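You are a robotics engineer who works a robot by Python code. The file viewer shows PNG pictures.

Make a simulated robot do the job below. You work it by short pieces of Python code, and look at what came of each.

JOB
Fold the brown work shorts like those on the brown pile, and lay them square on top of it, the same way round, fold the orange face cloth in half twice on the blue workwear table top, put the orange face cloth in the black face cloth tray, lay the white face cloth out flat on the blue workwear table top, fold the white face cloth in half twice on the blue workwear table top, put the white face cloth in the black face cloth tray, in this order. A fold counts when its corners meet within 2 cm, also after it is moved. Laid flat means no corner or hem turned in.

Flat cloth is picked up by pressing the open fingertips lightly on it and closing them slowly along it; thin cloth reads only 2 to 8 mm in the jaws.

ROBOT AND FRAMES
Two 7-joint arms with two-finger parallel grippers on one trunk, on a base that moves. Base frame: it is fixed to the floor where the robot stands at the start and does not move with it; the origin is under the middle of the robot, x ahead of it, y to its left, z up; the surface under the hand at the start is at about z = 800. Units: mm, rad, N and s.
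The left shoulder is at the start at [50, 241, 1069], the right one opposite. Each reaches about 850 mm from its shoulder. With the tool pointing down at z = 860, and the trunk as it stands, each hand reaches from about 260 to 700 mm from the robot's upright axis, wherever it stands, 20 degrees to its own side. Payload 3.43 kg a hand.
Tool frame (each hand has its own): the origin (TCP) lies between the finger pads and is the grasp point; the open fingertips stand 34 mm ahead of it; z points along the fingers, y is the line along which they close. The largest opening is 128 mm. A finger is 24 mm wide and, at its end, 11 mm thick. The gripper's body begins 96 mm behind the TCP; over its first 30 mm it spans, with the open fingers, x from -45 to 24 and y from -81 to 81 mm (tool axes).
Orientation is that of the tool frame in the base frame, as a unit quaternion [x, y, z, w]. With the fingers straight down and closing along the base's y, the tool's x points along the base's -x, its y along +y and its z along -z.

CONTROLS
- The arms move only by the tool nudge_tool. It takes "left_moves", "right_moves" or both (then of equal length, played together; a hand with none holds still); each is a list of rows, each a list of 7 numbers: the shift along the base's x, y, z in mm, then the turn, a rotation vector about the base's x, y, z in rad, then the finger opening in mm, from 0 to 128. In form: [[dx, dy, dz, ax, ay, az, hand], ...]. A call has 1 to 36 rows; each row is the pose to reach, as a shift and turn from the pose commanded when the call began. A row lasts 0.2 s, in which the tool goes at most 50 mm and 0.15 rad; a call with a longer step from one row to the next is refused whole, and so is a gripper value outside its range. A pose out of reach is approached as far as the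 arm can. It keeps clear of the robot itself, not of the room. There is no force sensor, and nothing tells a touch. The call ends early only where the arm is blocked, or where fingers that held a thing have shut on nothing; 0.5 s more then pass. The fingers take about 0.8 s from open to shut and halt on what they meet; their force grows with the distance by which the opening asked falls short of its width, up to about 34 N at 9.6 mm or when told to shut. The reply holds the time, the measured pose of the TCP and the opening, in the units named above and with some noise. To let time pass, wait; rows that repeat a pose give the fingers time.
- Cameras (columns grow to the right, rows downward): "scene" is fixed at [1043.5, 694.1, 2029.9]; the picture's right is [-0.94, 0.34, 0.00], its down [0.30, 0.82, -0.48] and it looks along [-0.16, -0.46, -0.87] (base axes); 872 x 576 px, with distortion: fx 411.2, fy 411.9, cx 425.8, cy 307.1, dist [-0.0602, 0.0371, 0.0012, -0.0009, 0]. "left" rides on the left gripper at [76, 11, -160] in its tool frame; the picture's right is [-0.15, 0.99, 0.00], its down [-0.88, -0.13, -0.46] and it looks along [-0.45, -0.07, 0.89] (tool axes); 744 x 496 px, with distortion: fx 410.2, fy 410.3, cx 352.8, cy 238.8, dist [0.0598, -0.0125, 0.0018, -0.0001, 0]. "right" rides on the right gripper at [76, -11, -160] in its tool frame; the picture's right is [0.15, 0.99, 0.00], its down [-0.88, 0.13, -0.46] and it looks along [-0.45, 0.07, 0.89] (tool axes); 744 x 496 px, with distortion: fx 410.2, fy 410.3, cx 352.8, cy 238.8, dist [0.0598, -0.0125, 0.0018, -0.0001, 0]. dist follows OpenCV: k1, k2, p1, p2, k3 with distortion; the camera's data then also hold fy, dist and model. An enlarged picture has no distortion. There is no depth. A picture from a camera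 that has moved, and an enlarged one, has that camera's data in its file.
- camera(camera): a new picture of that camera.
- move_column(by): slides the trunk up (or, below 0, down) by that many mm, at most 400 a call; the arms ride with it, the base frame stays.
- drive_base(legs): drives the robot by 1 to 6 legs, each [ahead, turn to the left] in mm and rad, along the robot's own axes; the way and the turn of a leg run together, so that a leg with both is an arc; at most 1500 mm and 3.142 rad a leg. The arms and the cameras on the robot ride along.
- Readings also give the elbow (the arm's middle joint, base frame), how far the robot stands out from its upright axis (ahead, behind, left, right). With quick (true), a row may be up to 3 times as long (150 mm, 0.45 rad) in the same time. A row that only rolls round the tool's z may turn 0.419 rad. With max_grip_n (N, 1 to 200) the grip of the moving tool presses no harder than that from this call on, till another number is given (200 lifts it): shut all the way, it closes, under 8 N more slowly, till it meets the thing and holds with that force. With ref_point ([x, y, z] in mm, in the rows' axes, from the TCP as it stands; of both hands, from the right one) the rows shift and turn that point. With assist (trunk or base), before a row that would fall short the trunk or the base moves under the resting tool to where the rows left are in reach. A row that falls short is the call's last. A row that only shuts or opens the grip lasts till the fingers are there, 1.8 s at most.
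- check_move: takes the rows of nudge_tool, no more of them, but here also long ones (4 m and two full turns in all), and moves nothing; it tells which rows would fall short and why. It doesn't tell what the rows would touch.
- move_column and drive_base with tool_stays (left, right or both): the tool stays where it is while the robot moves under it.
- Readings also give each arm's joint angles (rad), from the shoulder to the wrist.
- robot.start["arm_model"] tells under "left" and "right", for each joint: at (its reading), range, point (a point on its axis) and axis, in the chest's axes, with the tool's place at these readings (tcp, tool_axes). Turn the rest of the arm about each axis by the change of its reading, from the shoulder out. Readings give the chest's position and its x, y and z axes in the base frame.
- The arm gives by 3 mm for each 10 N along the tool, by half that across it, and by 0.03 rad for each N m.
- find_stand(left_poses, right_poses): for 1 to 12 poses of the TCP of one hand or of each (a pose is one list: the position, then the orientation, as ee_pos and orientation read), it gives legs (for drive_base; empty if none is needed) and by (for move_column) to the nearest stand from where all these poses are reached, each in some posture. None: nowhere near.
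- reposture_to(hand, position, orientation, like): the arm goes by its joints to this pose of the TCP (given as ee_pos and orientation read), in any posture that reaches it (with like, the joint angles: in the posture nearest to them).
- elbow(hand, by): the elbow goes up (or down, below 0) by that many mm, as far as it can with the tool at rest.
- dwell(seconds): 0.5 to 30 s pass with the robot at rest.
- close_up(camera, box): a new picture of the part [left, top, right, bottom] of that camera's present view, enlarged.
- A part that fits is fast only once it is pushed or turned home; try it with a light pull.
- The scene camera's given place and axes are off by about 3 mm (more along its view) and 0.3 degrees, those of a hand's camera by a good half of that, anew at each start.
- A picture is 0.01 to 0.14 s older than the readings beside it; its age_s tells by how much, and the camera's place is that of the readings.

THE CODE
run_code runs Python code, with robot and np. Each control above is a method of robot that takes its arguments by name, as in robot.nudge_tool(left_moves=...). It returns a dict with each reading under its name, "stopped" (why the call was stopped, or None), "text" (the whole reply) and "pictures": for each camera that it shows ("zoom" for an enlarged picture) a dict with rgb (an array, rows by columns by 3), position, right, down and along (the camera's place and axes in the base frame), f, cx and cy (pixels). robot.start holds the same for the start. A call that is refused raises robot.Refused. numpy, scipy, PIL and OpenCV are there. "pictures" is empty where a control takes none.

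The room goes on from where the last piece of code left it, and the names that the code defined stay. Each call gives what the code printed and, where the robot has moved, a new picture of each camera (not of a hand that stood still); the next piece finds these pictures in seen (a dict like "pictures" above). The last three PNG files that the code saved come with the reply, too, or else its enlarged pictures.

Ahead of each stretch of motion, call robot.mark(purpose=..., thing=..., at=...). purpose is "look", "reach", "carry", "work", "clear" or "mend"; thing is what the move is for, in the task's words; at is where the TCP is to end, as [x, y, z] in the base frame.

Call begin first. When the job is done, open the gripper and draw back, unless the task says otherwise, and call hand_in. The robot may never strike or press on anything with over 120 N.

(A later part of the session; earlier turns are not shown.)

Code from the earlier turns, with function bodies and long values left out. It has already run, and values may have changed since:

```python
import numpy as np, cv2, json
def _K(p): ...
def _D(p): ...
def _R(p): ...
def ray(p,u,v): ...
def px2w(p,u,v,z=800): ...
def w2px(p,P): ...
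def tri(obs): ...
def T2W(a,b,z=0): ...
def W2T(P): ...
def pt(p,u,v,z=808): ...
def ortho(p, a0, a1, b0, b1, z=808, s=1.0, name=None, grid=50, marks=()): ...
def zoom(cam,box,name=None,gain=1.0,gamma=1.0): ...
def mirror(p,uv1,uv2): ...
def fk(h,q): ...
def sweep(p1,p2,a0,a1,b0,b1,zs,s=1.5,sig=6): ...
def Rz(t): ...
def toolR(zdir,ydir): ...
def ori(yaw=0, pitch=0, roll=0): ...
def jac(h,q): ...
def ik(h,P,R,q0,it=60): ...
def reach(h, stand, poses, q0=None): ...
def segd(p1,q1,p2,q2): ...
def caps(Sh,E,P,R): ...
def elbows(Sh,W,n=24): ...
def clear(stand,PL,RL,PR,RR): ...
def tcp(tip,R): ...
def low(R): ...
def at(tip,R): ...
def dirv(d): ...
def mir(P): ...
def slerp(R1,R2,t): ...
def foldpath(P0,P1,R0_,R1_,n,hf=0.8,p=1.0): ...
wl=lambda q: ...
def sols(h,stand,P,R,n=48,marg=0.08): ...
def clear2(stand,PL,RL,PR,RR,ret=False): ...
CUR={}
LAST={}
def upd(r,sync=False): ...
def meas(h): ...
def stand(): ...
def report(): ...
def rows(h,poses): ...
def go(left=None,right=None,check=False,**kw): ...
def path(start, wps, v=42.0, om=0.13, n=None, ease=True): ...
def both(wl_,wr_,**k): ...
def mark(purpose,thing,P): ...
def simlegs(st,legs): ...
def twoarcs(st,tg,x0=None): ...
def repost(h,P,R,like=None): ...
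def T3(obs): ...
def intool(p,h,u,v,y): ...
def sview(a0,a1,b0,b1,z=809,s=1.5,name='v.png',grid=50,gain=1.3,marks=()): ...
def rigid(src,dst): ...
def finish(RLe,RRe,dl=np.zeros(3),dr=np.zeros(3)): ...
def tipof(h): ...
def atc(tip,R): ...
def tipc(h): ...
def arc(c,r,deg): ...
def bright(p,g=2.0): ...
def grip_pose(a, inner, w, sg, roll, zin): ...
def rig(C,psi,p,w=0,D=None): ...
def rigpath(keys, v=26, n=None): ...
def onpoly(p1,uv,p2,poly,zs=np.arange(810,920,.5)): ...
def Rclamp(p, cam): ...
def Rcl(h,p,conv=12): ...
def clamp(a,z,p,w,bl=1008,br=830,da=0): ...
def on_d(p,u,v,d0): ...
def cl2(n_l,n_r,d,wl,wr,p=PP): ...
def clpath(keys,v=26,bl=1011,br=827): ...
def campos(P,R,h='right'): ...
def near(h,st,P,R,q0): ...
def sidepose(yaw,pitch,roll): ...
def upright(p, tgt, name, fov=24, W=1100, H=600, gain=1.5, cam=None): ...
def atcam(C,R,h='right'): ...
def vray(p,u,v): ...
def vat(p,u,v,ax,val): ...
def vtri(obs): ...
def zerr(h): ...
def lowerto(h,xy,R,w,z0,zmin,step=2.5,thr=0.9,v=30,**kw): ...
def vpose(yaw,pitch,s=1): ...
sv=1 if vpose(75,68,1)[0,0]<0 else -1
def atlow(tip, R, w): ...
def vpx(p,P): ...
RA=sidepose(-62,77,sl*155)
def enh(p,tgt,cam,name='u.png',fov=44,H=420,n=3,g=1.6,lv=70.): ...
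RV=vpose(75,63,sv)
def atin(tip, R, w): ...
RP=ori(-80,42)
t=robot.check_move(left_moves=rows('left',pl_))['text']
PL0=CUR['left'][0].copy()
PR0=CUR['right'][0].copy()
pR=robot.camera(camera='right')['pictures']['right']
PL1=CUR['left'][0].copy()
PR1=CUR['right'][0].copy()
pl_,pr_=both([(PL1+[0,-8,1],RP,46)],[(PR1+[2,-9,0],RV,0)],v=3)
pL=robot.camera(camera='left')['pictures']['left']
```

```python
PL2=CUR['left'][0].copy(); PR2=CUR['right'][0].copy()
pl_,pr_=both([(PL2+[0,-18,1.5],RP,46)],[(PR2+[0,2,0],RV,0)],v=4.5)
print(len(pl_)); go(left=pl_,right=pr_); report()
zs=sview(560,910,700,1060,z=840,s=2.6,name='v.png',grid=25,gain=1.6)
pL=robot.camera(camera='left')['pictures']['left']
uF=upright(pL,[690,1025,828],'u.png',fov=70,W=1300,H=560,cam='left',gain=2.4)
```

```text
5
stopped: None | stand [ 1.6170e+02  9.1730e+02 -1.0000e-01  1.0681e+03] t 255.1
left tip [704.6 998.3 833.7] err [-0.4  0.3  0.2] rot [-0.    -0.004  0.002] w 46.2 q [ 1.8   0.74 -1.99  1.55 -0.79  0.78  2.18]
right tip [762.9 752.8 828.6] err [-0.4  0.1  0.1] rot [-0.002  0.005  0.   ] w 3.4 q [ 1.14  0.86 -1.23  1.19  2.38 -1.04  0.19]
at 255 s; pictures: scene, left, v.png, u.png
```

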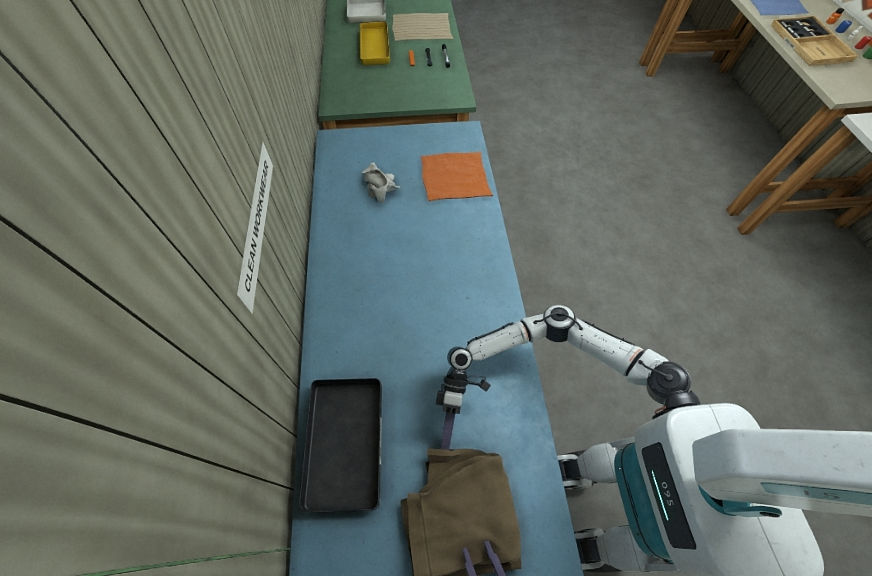

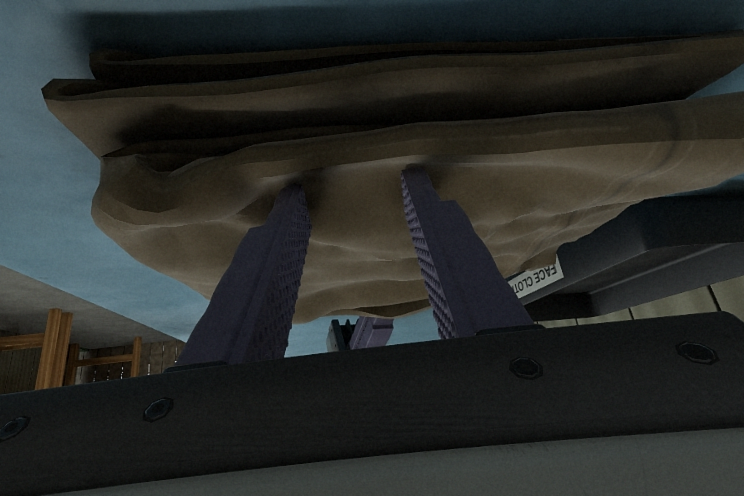

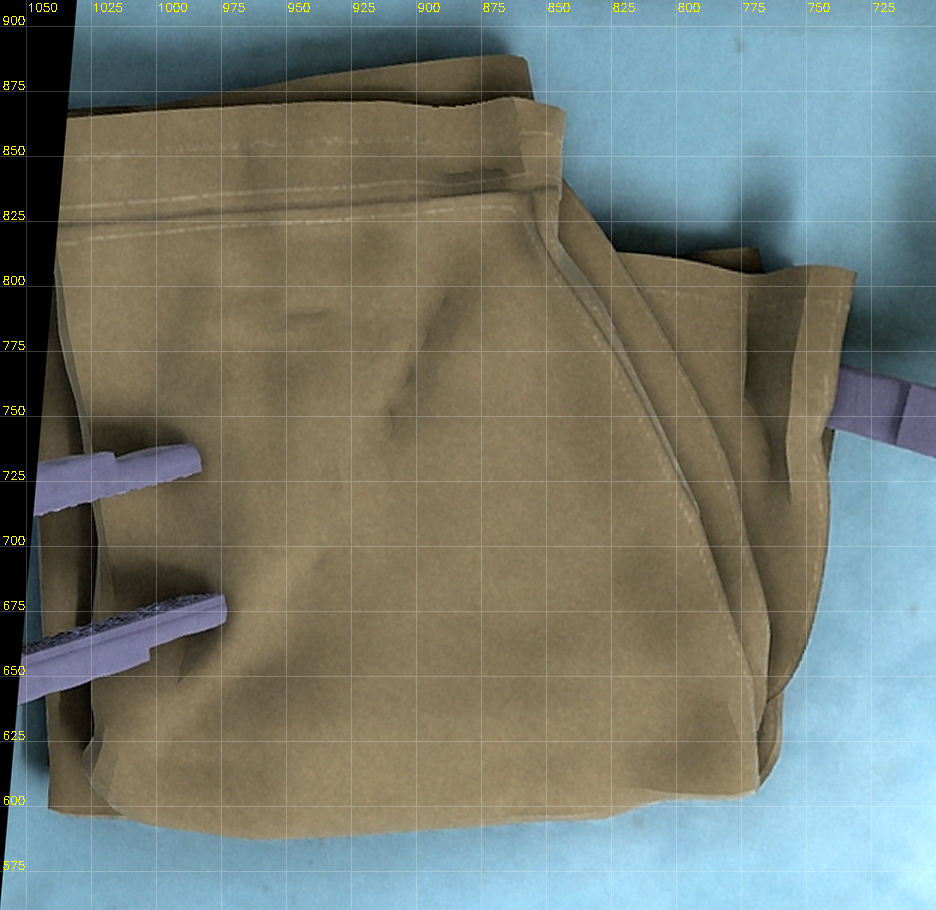

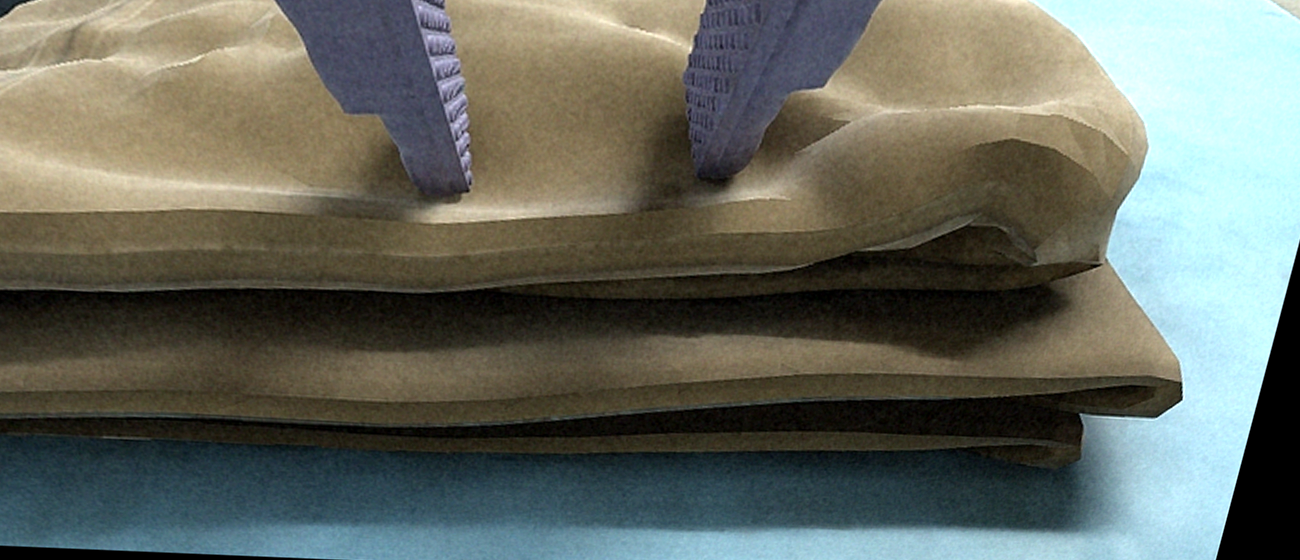

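```python
PL3=CUR['left'][0].copy(); PR3=CUR['right'][0].copy()
pl_,pr_=both([(PL3+[0,13,-1],RP,46)],[(PR3+[1,-6,0],RV,0)],v=4)
go(left=pl_,right=pr_); report()
zs=sview(560,910,700,1060,z=840,s=2.2,name='v.png',grid=25,gain=1.6)
```

```text
stopped: None | stand [ 1.6170e+02  9.1730e+02 -1.0000e-01  1.0671e+03] t 256.5
left tip [ 705.2 1011.   833.1] err [ 0.2 -0.   0.6] rot [-0.003 -0.004  0.004] w 46.2 q [ 1.79  0.76 -1.98  1.55 -0.79  0.8   2.16]
right tip [764.4 748.5 828.6] err [0.  1.8 0.1] rot [0.    0.003 0.004] w 3.4 q [ 1.16  0.87 -1.26  1.17  2.42 -1.05  0.16]
at 257 s; pictures: scene, right, left, v.png
```

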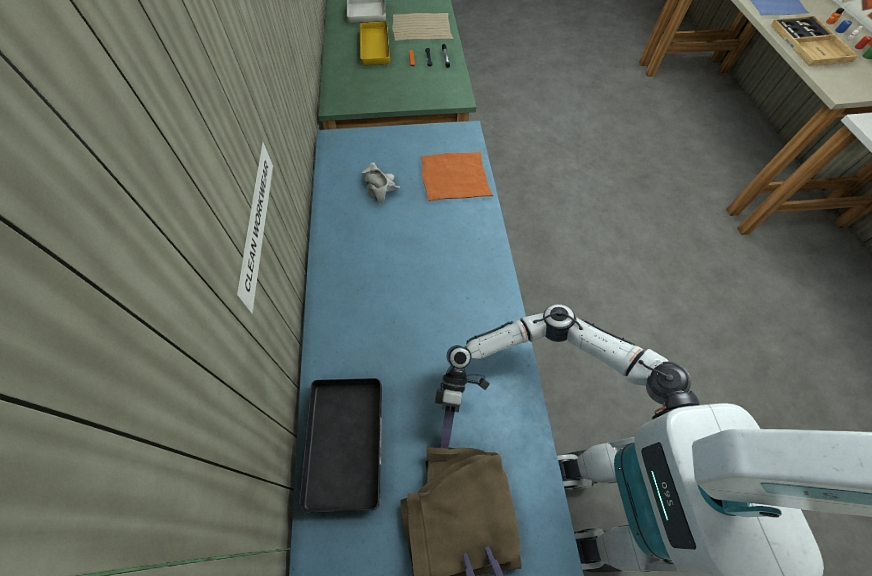

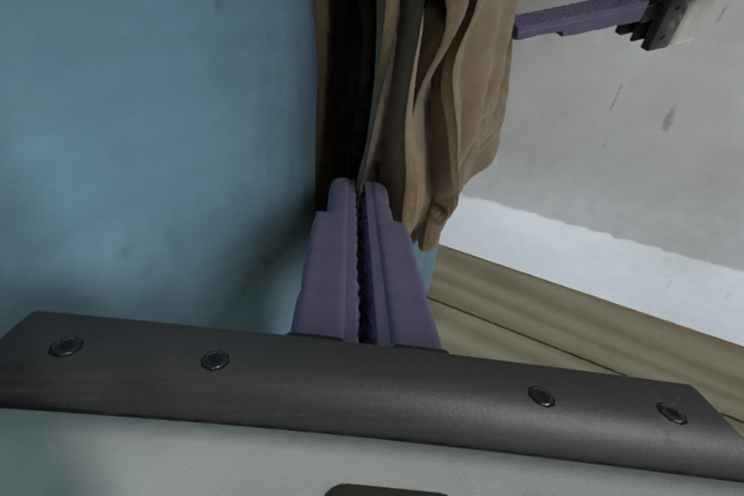

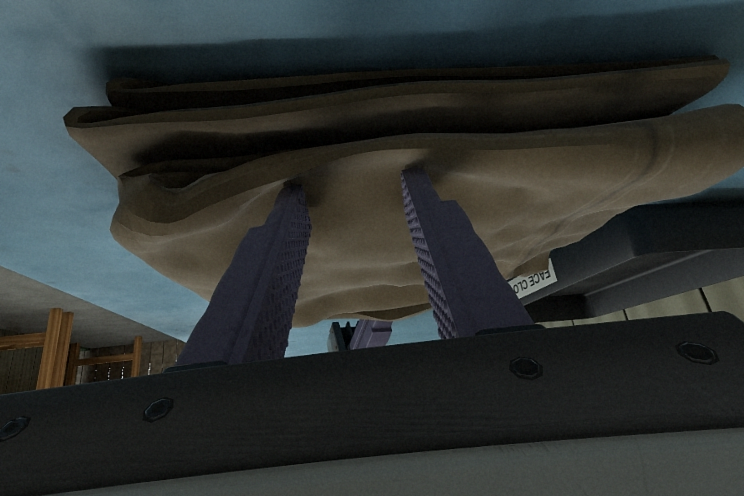

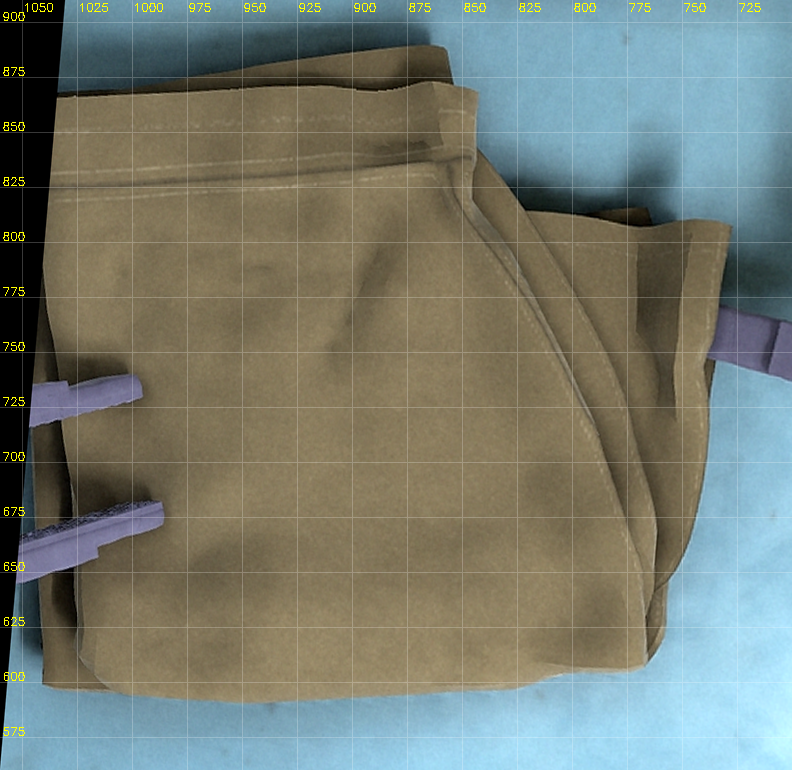

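```python
PR4=CUR['right'][0].copy(); PL4=CUR['left'][0].copy()
pr_=[(PR4+[3,1,0],RV,0),(PR4+[6,2,0],RV,0),(PR4+[6,2,0],RV,0),(PR4+[6,2,0],RV,12),(PR4+[5,-8,1],RV,12),(PR4+[2,-22,2],RV,12)]
R5=ori(72,66)@Rz(np.radians(sv*60))
pr_+=path(pr_[-1],[(atc([742,690,846],R5),R5,12)],v=22)
pl_=[(PL4,RP,46)]*6+path((PL4,RP,46),[(PL4+[0,2,25],RP,46),(PL4+[10,25,60],RP,46)],n=len(pr_)-6)
mark('clear','brown work shorts',pr_[-1][0]); go(left=pl_,right=pr_); report()
zs=sview(560,910,700,1060,z=835,s=2.6,name='v.png',grid=25,gain=1.6)
pR=robot.camera(camera='right')['pictures']['right']
u8=upright(pR,[745,750,828],'u.png',fov=44,W=1300,H=560,cam='right',gain=2.2)
```

```text
stopped: None | stand [ 1.6170e+02  9.1730e+02 -1.0000e-01  1.0678e+03] t 259.5
left tip [ 715.2 1036.2  892.7] err [0.2 0.2 0.2] rot [-0.003 -0.004  0.004] w 46.2 q [ 1.88  0.79 -1.94  1.48 -0.74  0.96  2.15]
right tip [731.4 690.6 841. ] err [-0.  -0.3  0.5] rot [-0.002 -0.003 -0.002] w 12.4 q [ 1.04  1.02 -1.1   1.26  2.45 -1.08 -0.39]
at 260 s; pictures: scene, right, left, v.png, u.png
```

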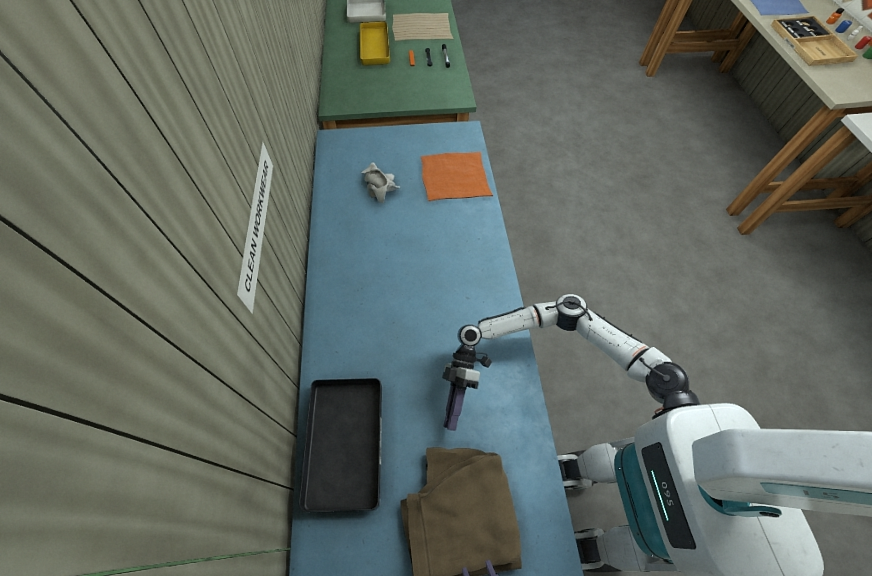

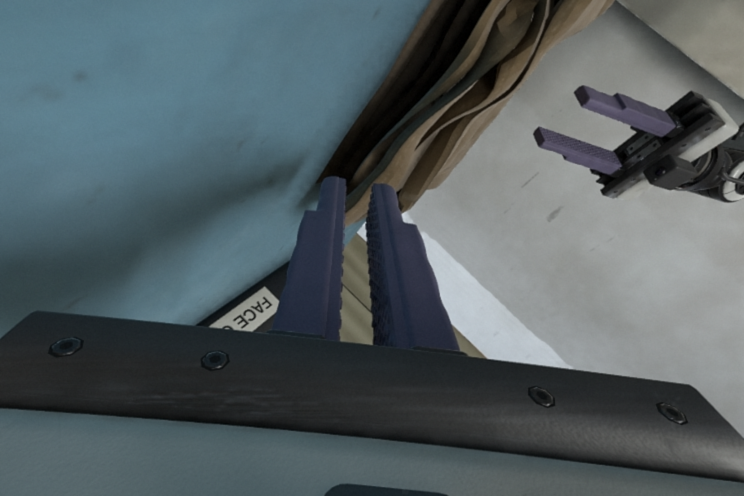

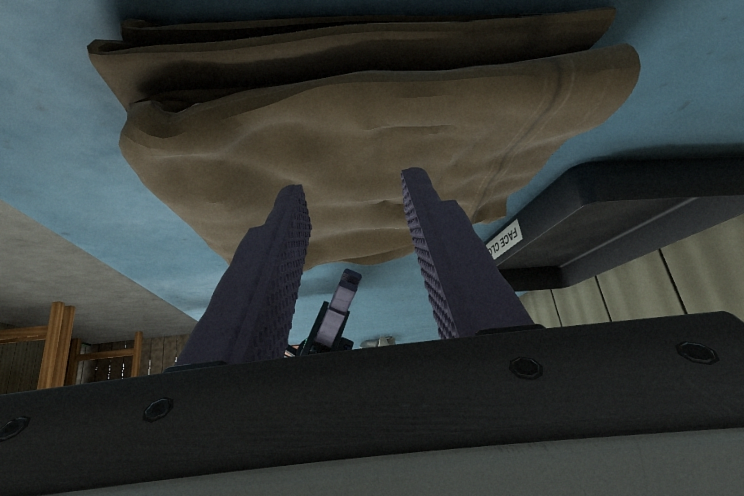

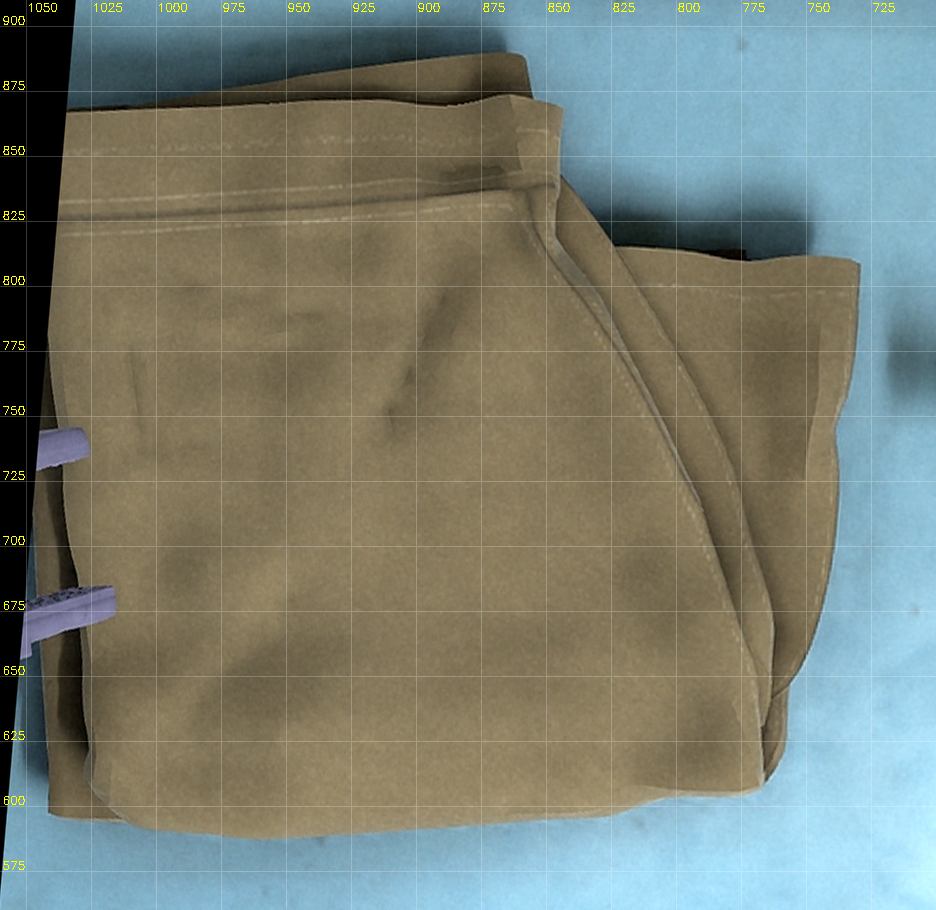

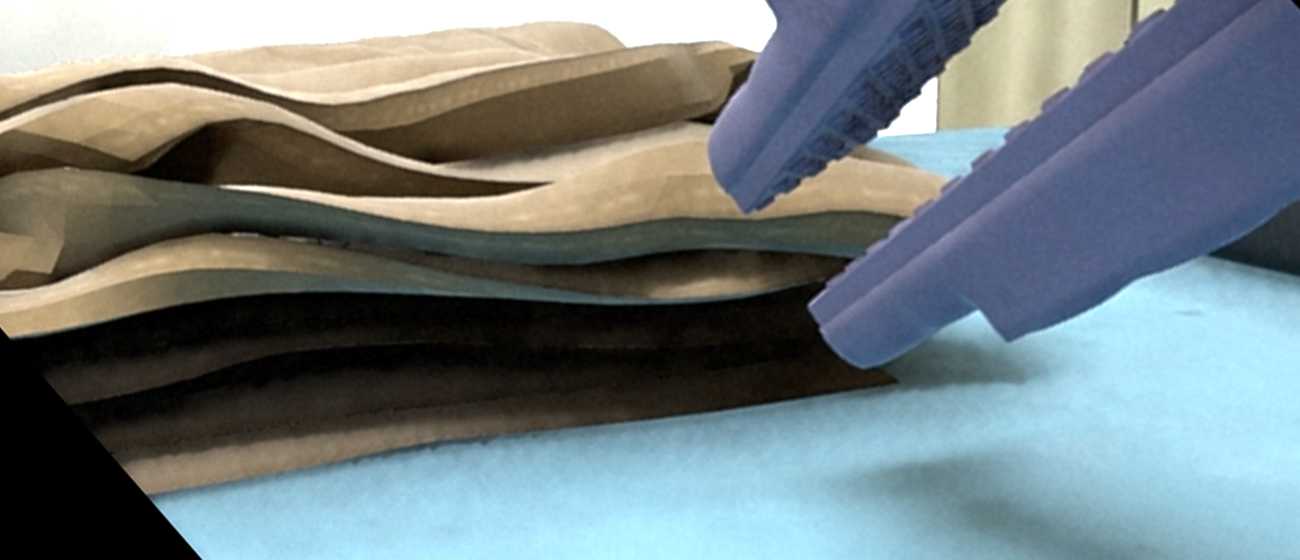

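```python
R6=ori(74,68)@Rz(np.radians(sv*38))
pr_=path(CUR['right'],[(atc([792,690,852],R6),R6,12)],v=22)
print(campos(*pr_[-1][:2]).round()); t=robot.check_move(right_moves=rows('right',pr_))['text']; print(t)
if 'every row' in t:
    mark('look','brown work shorts',pr_[-1][0]); go(right=pr_); report()
    pR=robot.camera(camera='right')['pictures']['right']
    u9=enh(pR,[785,750,830],'right',fov=30,H=480,g=2.2,lv=70.)
```

```text
[699. 504. 863.]
every row is in reach
stopped: None | stand [ 1.6170e+02  9.1730e+02 -1.0000e-01  1.0678e+03] t 260.7
left tip [ 715.2 1036.   892.4] err [ 0.2  0.  -0.1] rot [-0.    -0.004  0.002] w 46.2 q [ 1.88  0.79 -1.94  1.48 -0.74  0.96  2.16]
right tip [784.2 689.  843. ] err [ 0.2  0.4 -0.2] rot [-0.003  0.002  0.005] w 12.4 q [ 1.12  0.78 -1.03  0.85  2.38 -1.31 -0.85]
at 261 s; pictures: scene, right, u.png
```

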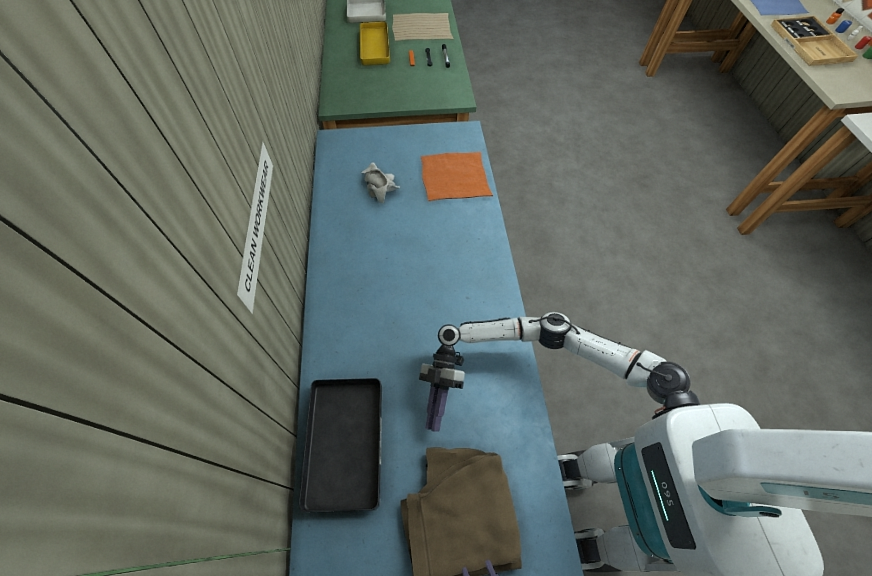

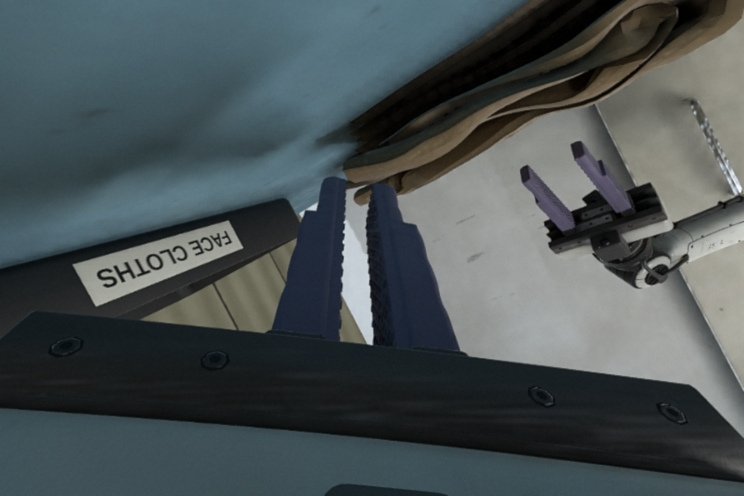

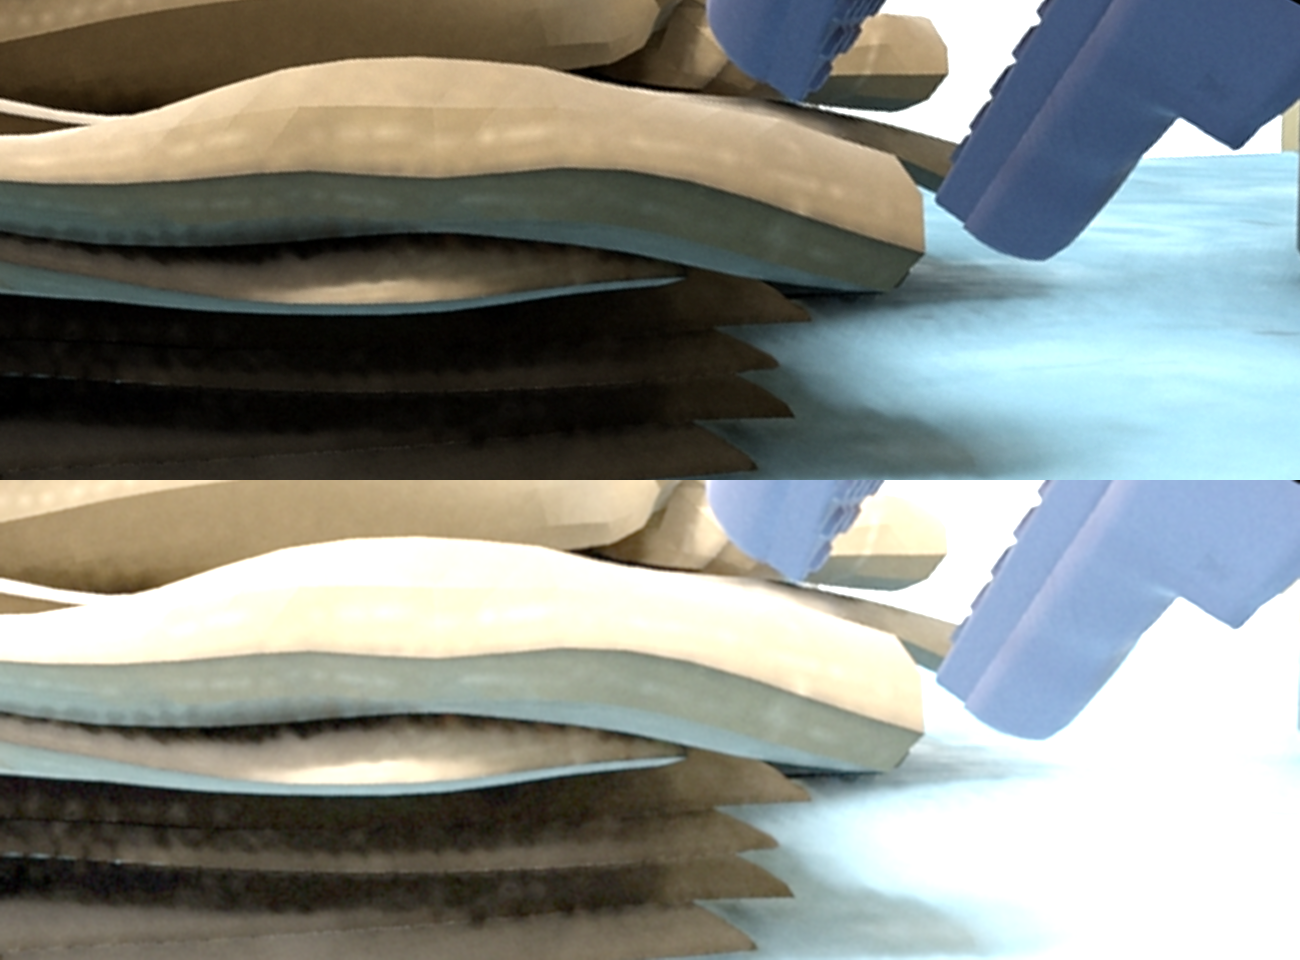

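```python
print('upper',[vat(u9,923,252,1,b) for b in (728,732,736)])
print('bottom',[vat(u9,686,278,1,b) for b in (742,748,754,760)])
print('pile',vat(u9,810,320,1,785),vat(u9,778,367,1,772),vat(u9,794,417,1,770),vat(u9,756,470,1,755))
print('waist bulge',vat(u9,945,60,1,848),vat(u9,900,110,1,850),vat(u9,900,15,1,858))
# bottom seam: match the lower edge between the two views
for (u,v) in ((380,315),(550,298),(640,286)):
    o,d=vray(u9,u,v); print([(b,vpx(u8,o+d*(b-o[1])/d[1])) for b in (738,744,750,756)])
```

```text
upper [array([807. , 728. , 830.5]), array([808.9, 732. , 829.9]), array([810.8, 736. , 829.3])]
bottom [array([786.2, 742. , 826.9]), array([788.4, 748. , 826. ]), array([790.6, 754. , 825.1]), array([792.8, 760. , 824.2])]
pile [818.6 785.  814.3] [808.9 772.  811. ] [810.3 770.  805.2] [799.4 755.  802.6]
waist bulge [867.6 848.  843.5] [861.  850.  835.7] [864.5 858.  850.2]
[(738, (726, 305)), (744, (714, 303)), (750, (703, 301)), (756, (692, 299))]
[(738, (818, 289)), (744, (807, 287)), (750, (796, 285)), (756, (786, 283))]
[(738, (866, 279)), (744, (855, 277)), (750, (845, 275)), (756, (835, 273))]
at 261 s; pictures: none, as the robot has not moved
```

```python
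pL=robot.camera(camera='left')['pictures']['left']
uG=enh(pL,[640,1028,838],'left',fov=32,H=520,g=2.6,lv=60.,n=4)
print(W2T(uG['position']).round())
```

```text
[ 695. 1212.  994.]
at 261 s; pictures: u.png
```

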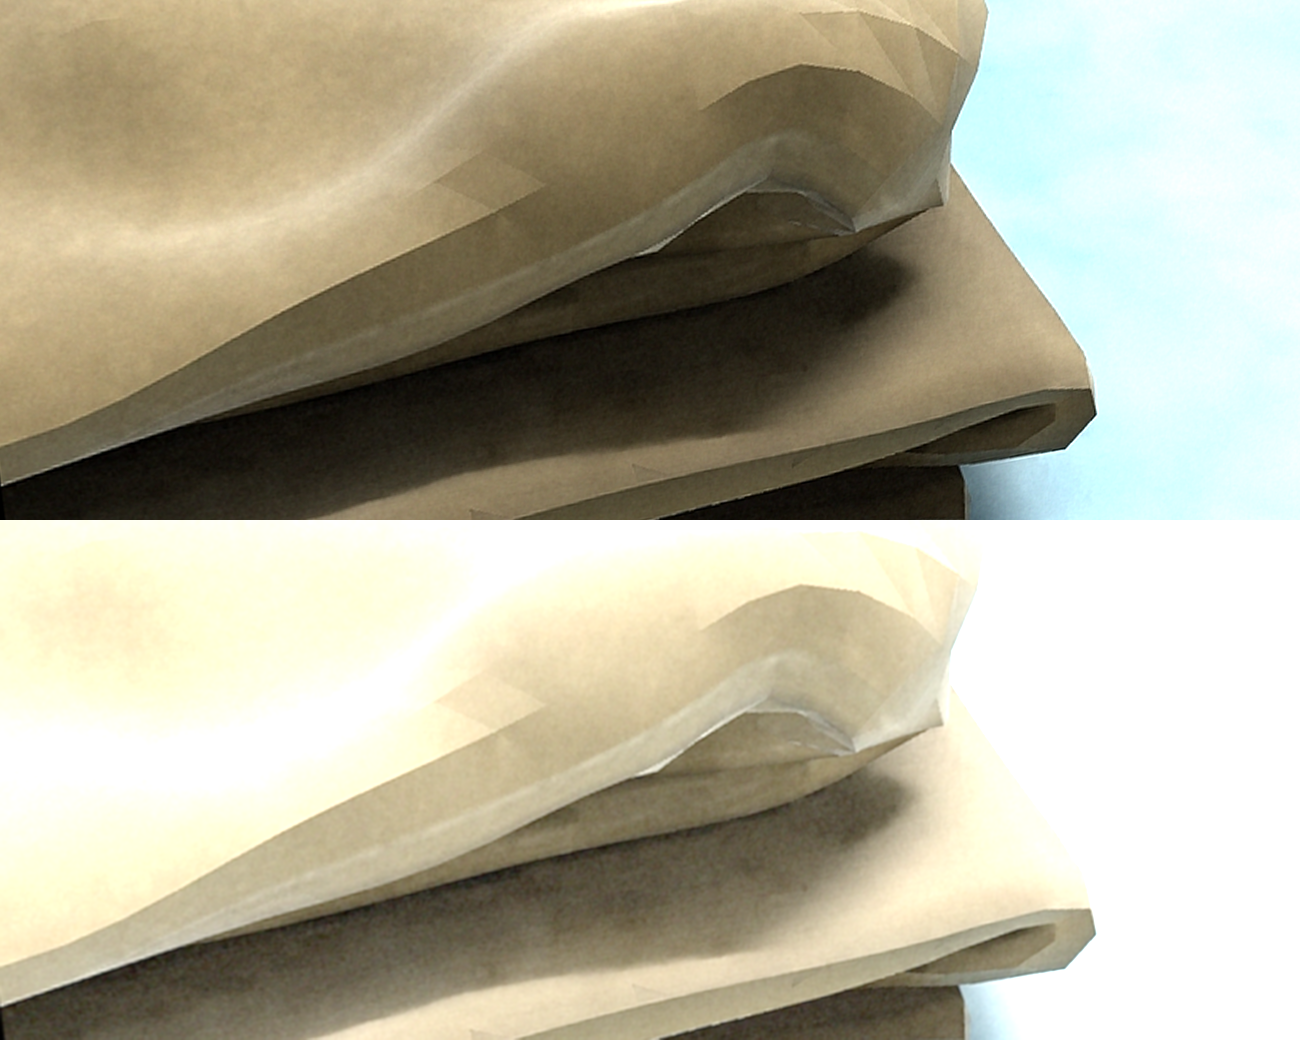

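```python
RV=vpose(72,64,sv)
a1=path(CUR['right'],[(atin([778,706,832],RV,0),RV,0),(atin([772,722,820],RV,0),RV,0)],v=22)
wp=[([775,731,819.5],0),([777,738,819.5],0),([777,739,820],8),([777,739,820],16),([777,740,820],24),([778,748,819.5],24),([779,758,819.5],24)]
a2=[(atin(p,RV,w),RV,w) for p,w in wp]
pr_=a1+a2
pl_=path(CUR['left'],[(at([752,1014,868],RP),RP,46),(at([755,1012,845],RP),RP,46),(at([755,1012,832],RP),RP,46)],n=len(pr_))
print(len(pr_),min(min((P+R@[x,y,zz])[2] for x in (-45,24) for y in (-81,81) for zz in (-96,-126)) for P,R,w in pr_))
t=robot.check_move(left_moves=rows('left',pl_),right_moves=rows('right',pr_))['text']; print(t)
```

```text
17 802.1516323185858
every row is in reach
at 261 s; pictures: scene
```

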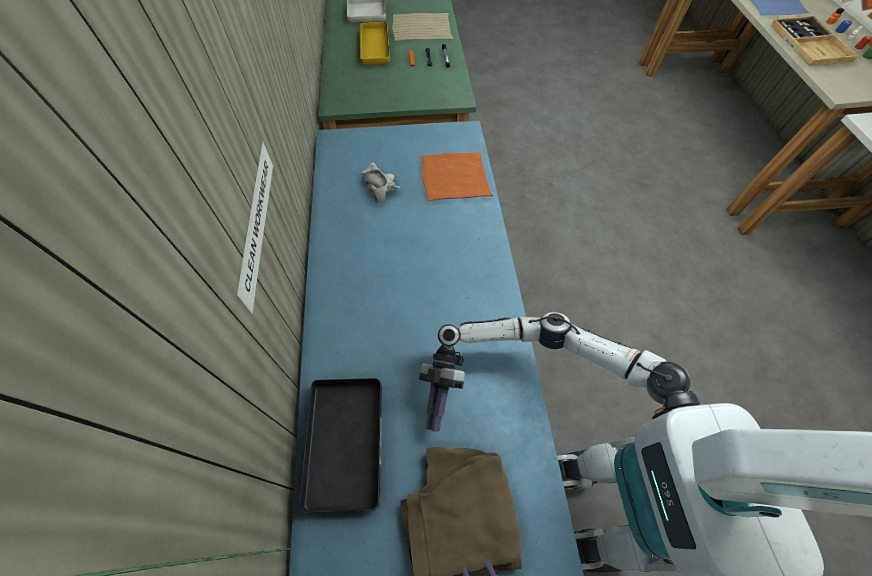

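```python
RV=vpose(72,60,sv)
a1=path(CUR['right'],[(atin([778,704,832],RV,0),RV,0),(atin([772,720,820],RV,0),RV,0)],v=22)
wp=[([774,728,819.5],0),([776,733,819.5],0),([776,733,820],8),([776,733,820],16),([776,734,820],24),([777,741,819],24),([778,749,818.5],24),([779,757,818.5],24)]
a2=[(atin(p,RV,w),RV,w) for p,w in wp]
pr_=a1+a2
pl_=path(CUR['left'],[(at([752,1014,868],RP),RP,46),(at([755,1012,845],RP),RP,46),(at([755,1012,832],RP),RP,46)],n=len(pr_))
mark('mend','brown work shorts',pr_[-1][0]); go(left=pl_,right=pr_,max_grip_n=24); report()
pR=robot.camera(camera='right')['pictures']['right']
u7=upright(pR,[778,755,828],'u.png',fov=34,cam='right',gain=2.4)
zs=sview(690,900,700,900,z=830,s=4.5,name='v.png',grid=25,gain=1.7)
```

```text
stopped: None | stand [ 1.6170e+02  9.1730e+02 -1.0000e-01  1.0674e+03] t 264.6
left tip [ 754.9 1011.9  832.5] err [-0.1 -0.1  0.5] rot [-0.001 -0.005  0.003] w 46.2 q [ 1.72  0.64 -1.92  1.27 -0.73  0.91  2.05]
right tip [781.8 765.6 827.6] err [0.  0.  0.5] rot [-0.003 -0.002 -0.001] w 23.9 q [ 1.21  0.83 -1.29  1.2   2.32 -0.96  0.29]
at 265 s; pictures: scene, right, left, u.png, v.png
```

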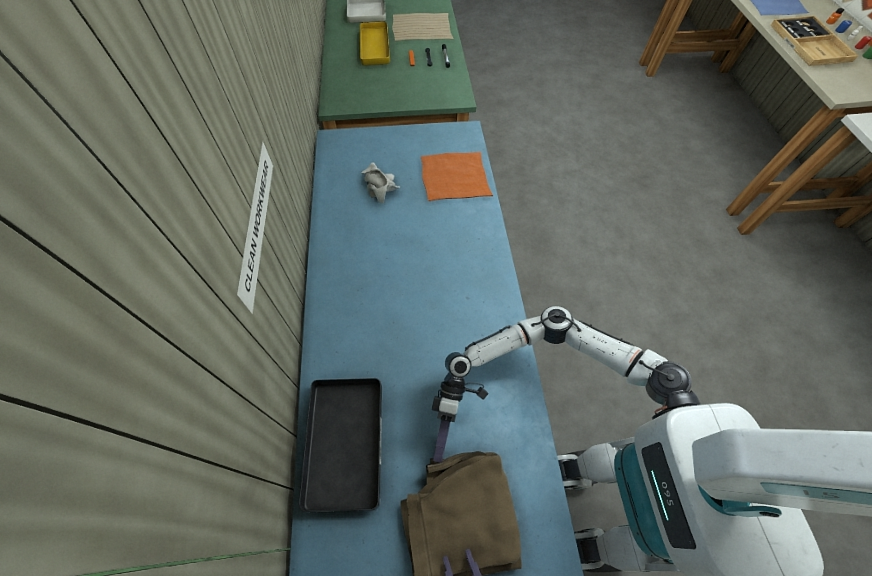

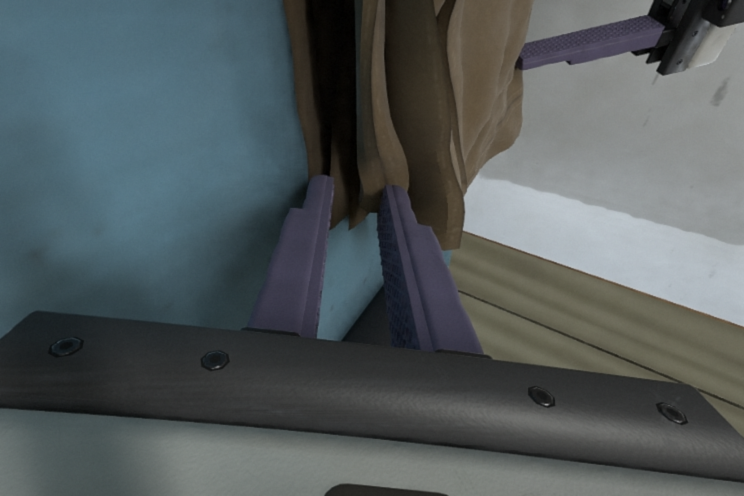

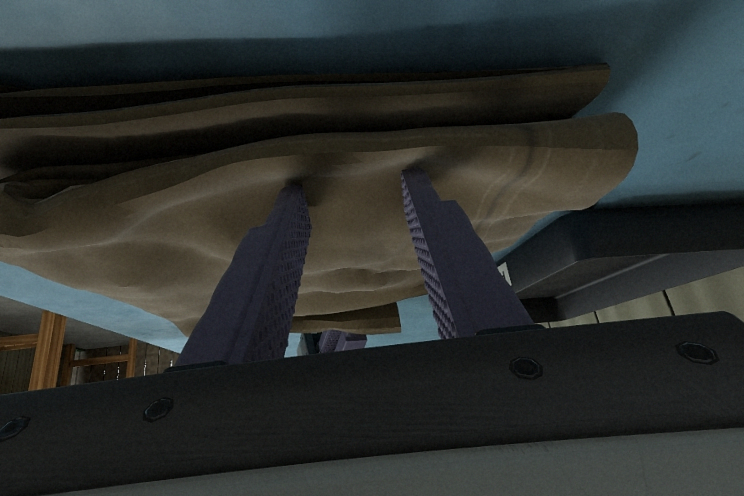

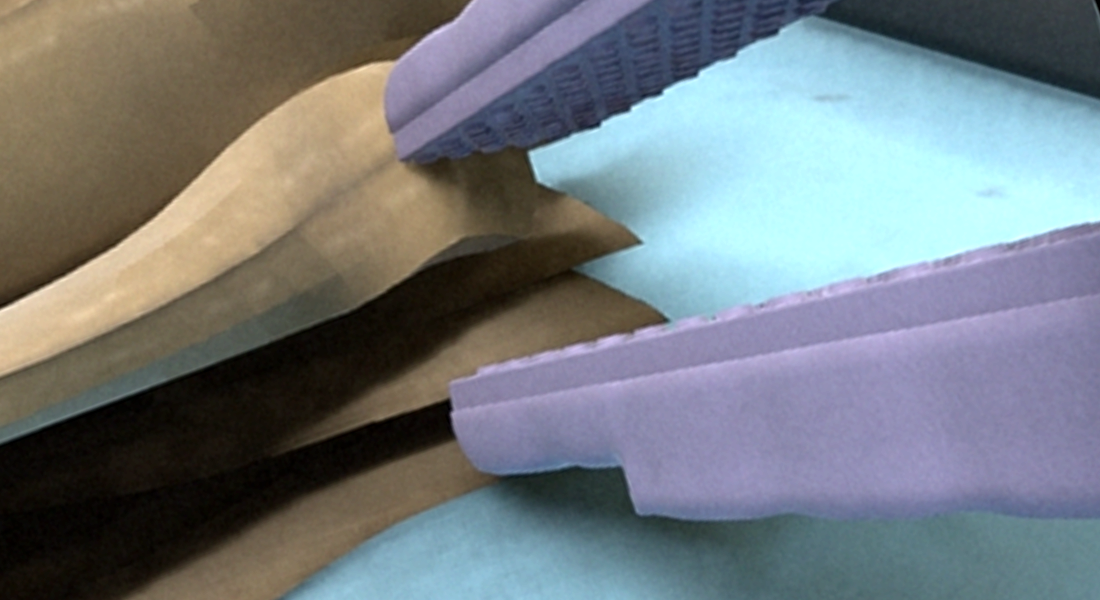

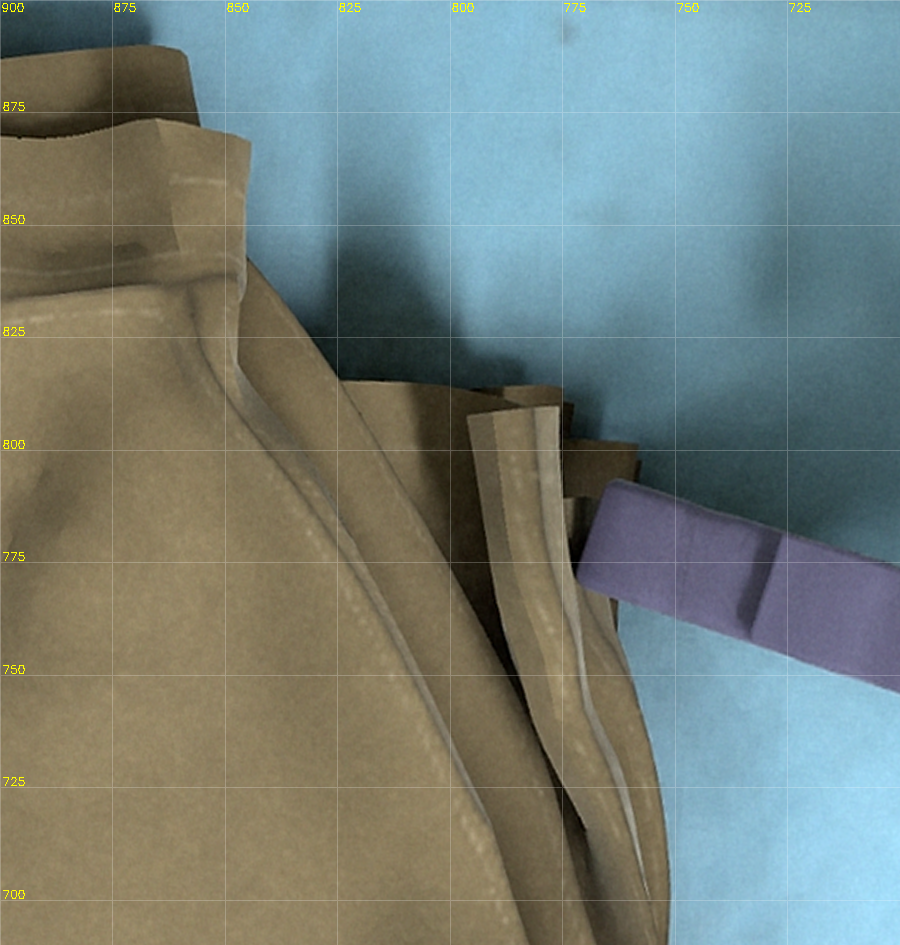

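```python
wp=[([778,750,819],24),([777,743,820],24),([777,741,821],31),([777,741,821],38)]
pr_=[(atin(p,RV,w),RV,w) for p,w in wp]
go(right=pr_); report()
pR=robot.camera(camera='right')['pictures']['right']
u7=upright(pR,[778,755,830],'u.png',fov=34,cam='right',gain=2.4)
zs=sview(690,900,700,900,z=830,s=4.5,name='v.png',grid=25,gain=1.7)
```

```text
stopped: None | stand [ 1.6170e+02  9.1730e+02 -1.0000e-01  1.0674e+03] t 266.1
left tip [ 754.7 1012.2  832.2] err [-0.3  0.2  0.2] rot [-0.003 -0.005  0.001] w 46.2 q [ 1.72  0.64 -1.92  1.27 -0.73  0.91  2.05]
right tip [780.8 752.9 835.5] err [-0.1  0.  -0.2] rot [-0.003 -0.002 -0.001] w 38.0 q [ 1.21  0.85 -1.28  1.2   2.33 -1.    0.29]
at 266 s; pictures: scene, right, u.png, v.png
```

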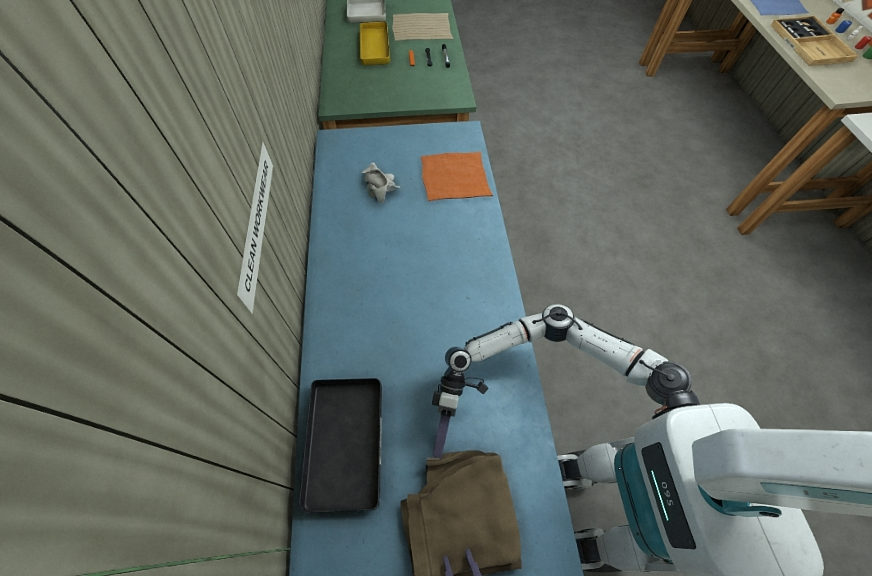

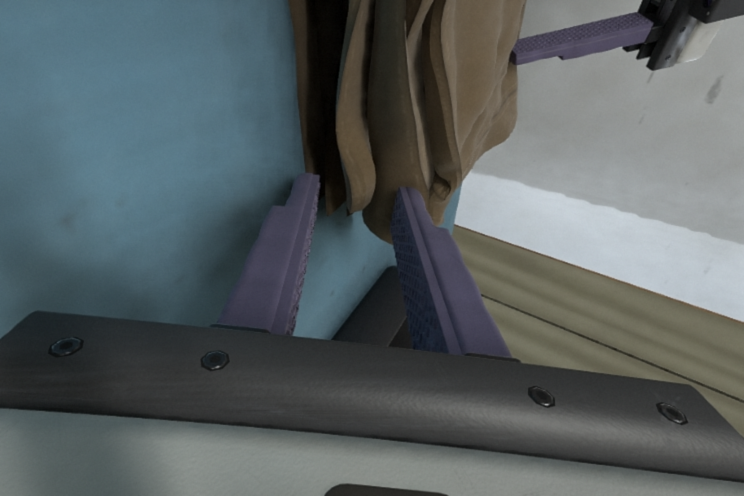

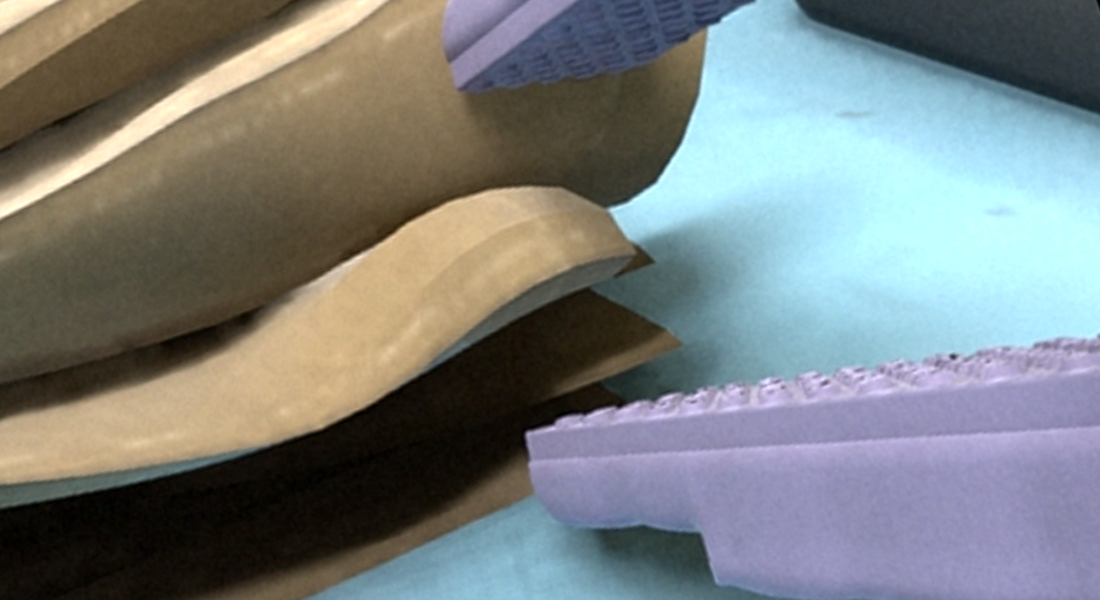

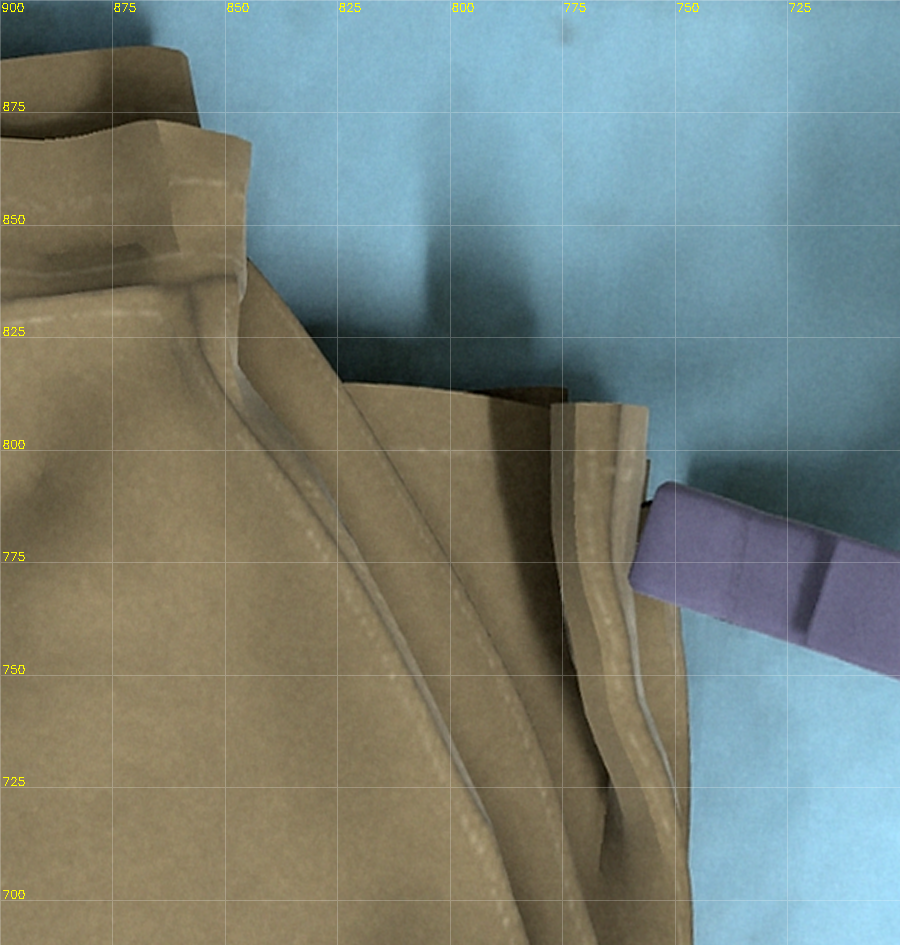

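```python
wp=[([780,750,821.5],36),([783,760,822],34),([784,766,822.5],30),([784,768,825],20),([784,769,828],10),([784,769,829],0),([784,769,829],0)]
pr_=[(atin(p,RV,w),RV,w) for p,w in wp]
go(right=pr_,max_grip_n=18); print(LAST['right_width'])
if LAST['right_width']>1.5:
    P0=CUR['right'][0].copy(); go(right=path(CUR['right'],[(P0+[3,-22,0],RV,0)],v=7))
report()
pR=robot.camera(camera='right')['pictures']['right']
u7=upright(pR,[778,755,830],'u.png',fov=34,cam='right',gain=2.4)
zs=sview(560,910,700,1060,z=835,s=2.6,name='v.png',grid=25,gain=1.6)
```

```text
4.0
stopped: None | stand [ 1.6170e+02  9.1730e+02 -1.0000e-01  1.0679e+03] t 269.9
left tip [ 754.6 1012.2  832.1] err [-0.4  0.2  0.1] rot [-0.003 -0.005  0.001] w 46.2 q [ 1.72  0.64 -1.92  1.27 -0.73  0.91  2.05]
right tip [787.1 750.9 826.4] err [-0.8  1.  -0.9] rot [ 0.    -0.003  0.005] w 4.0 q [ 1.21  0.82 -1.28  1.13  2.35 -1.01  0.24]
at 271 s; pictures: scene, right, u.png, v.png
```

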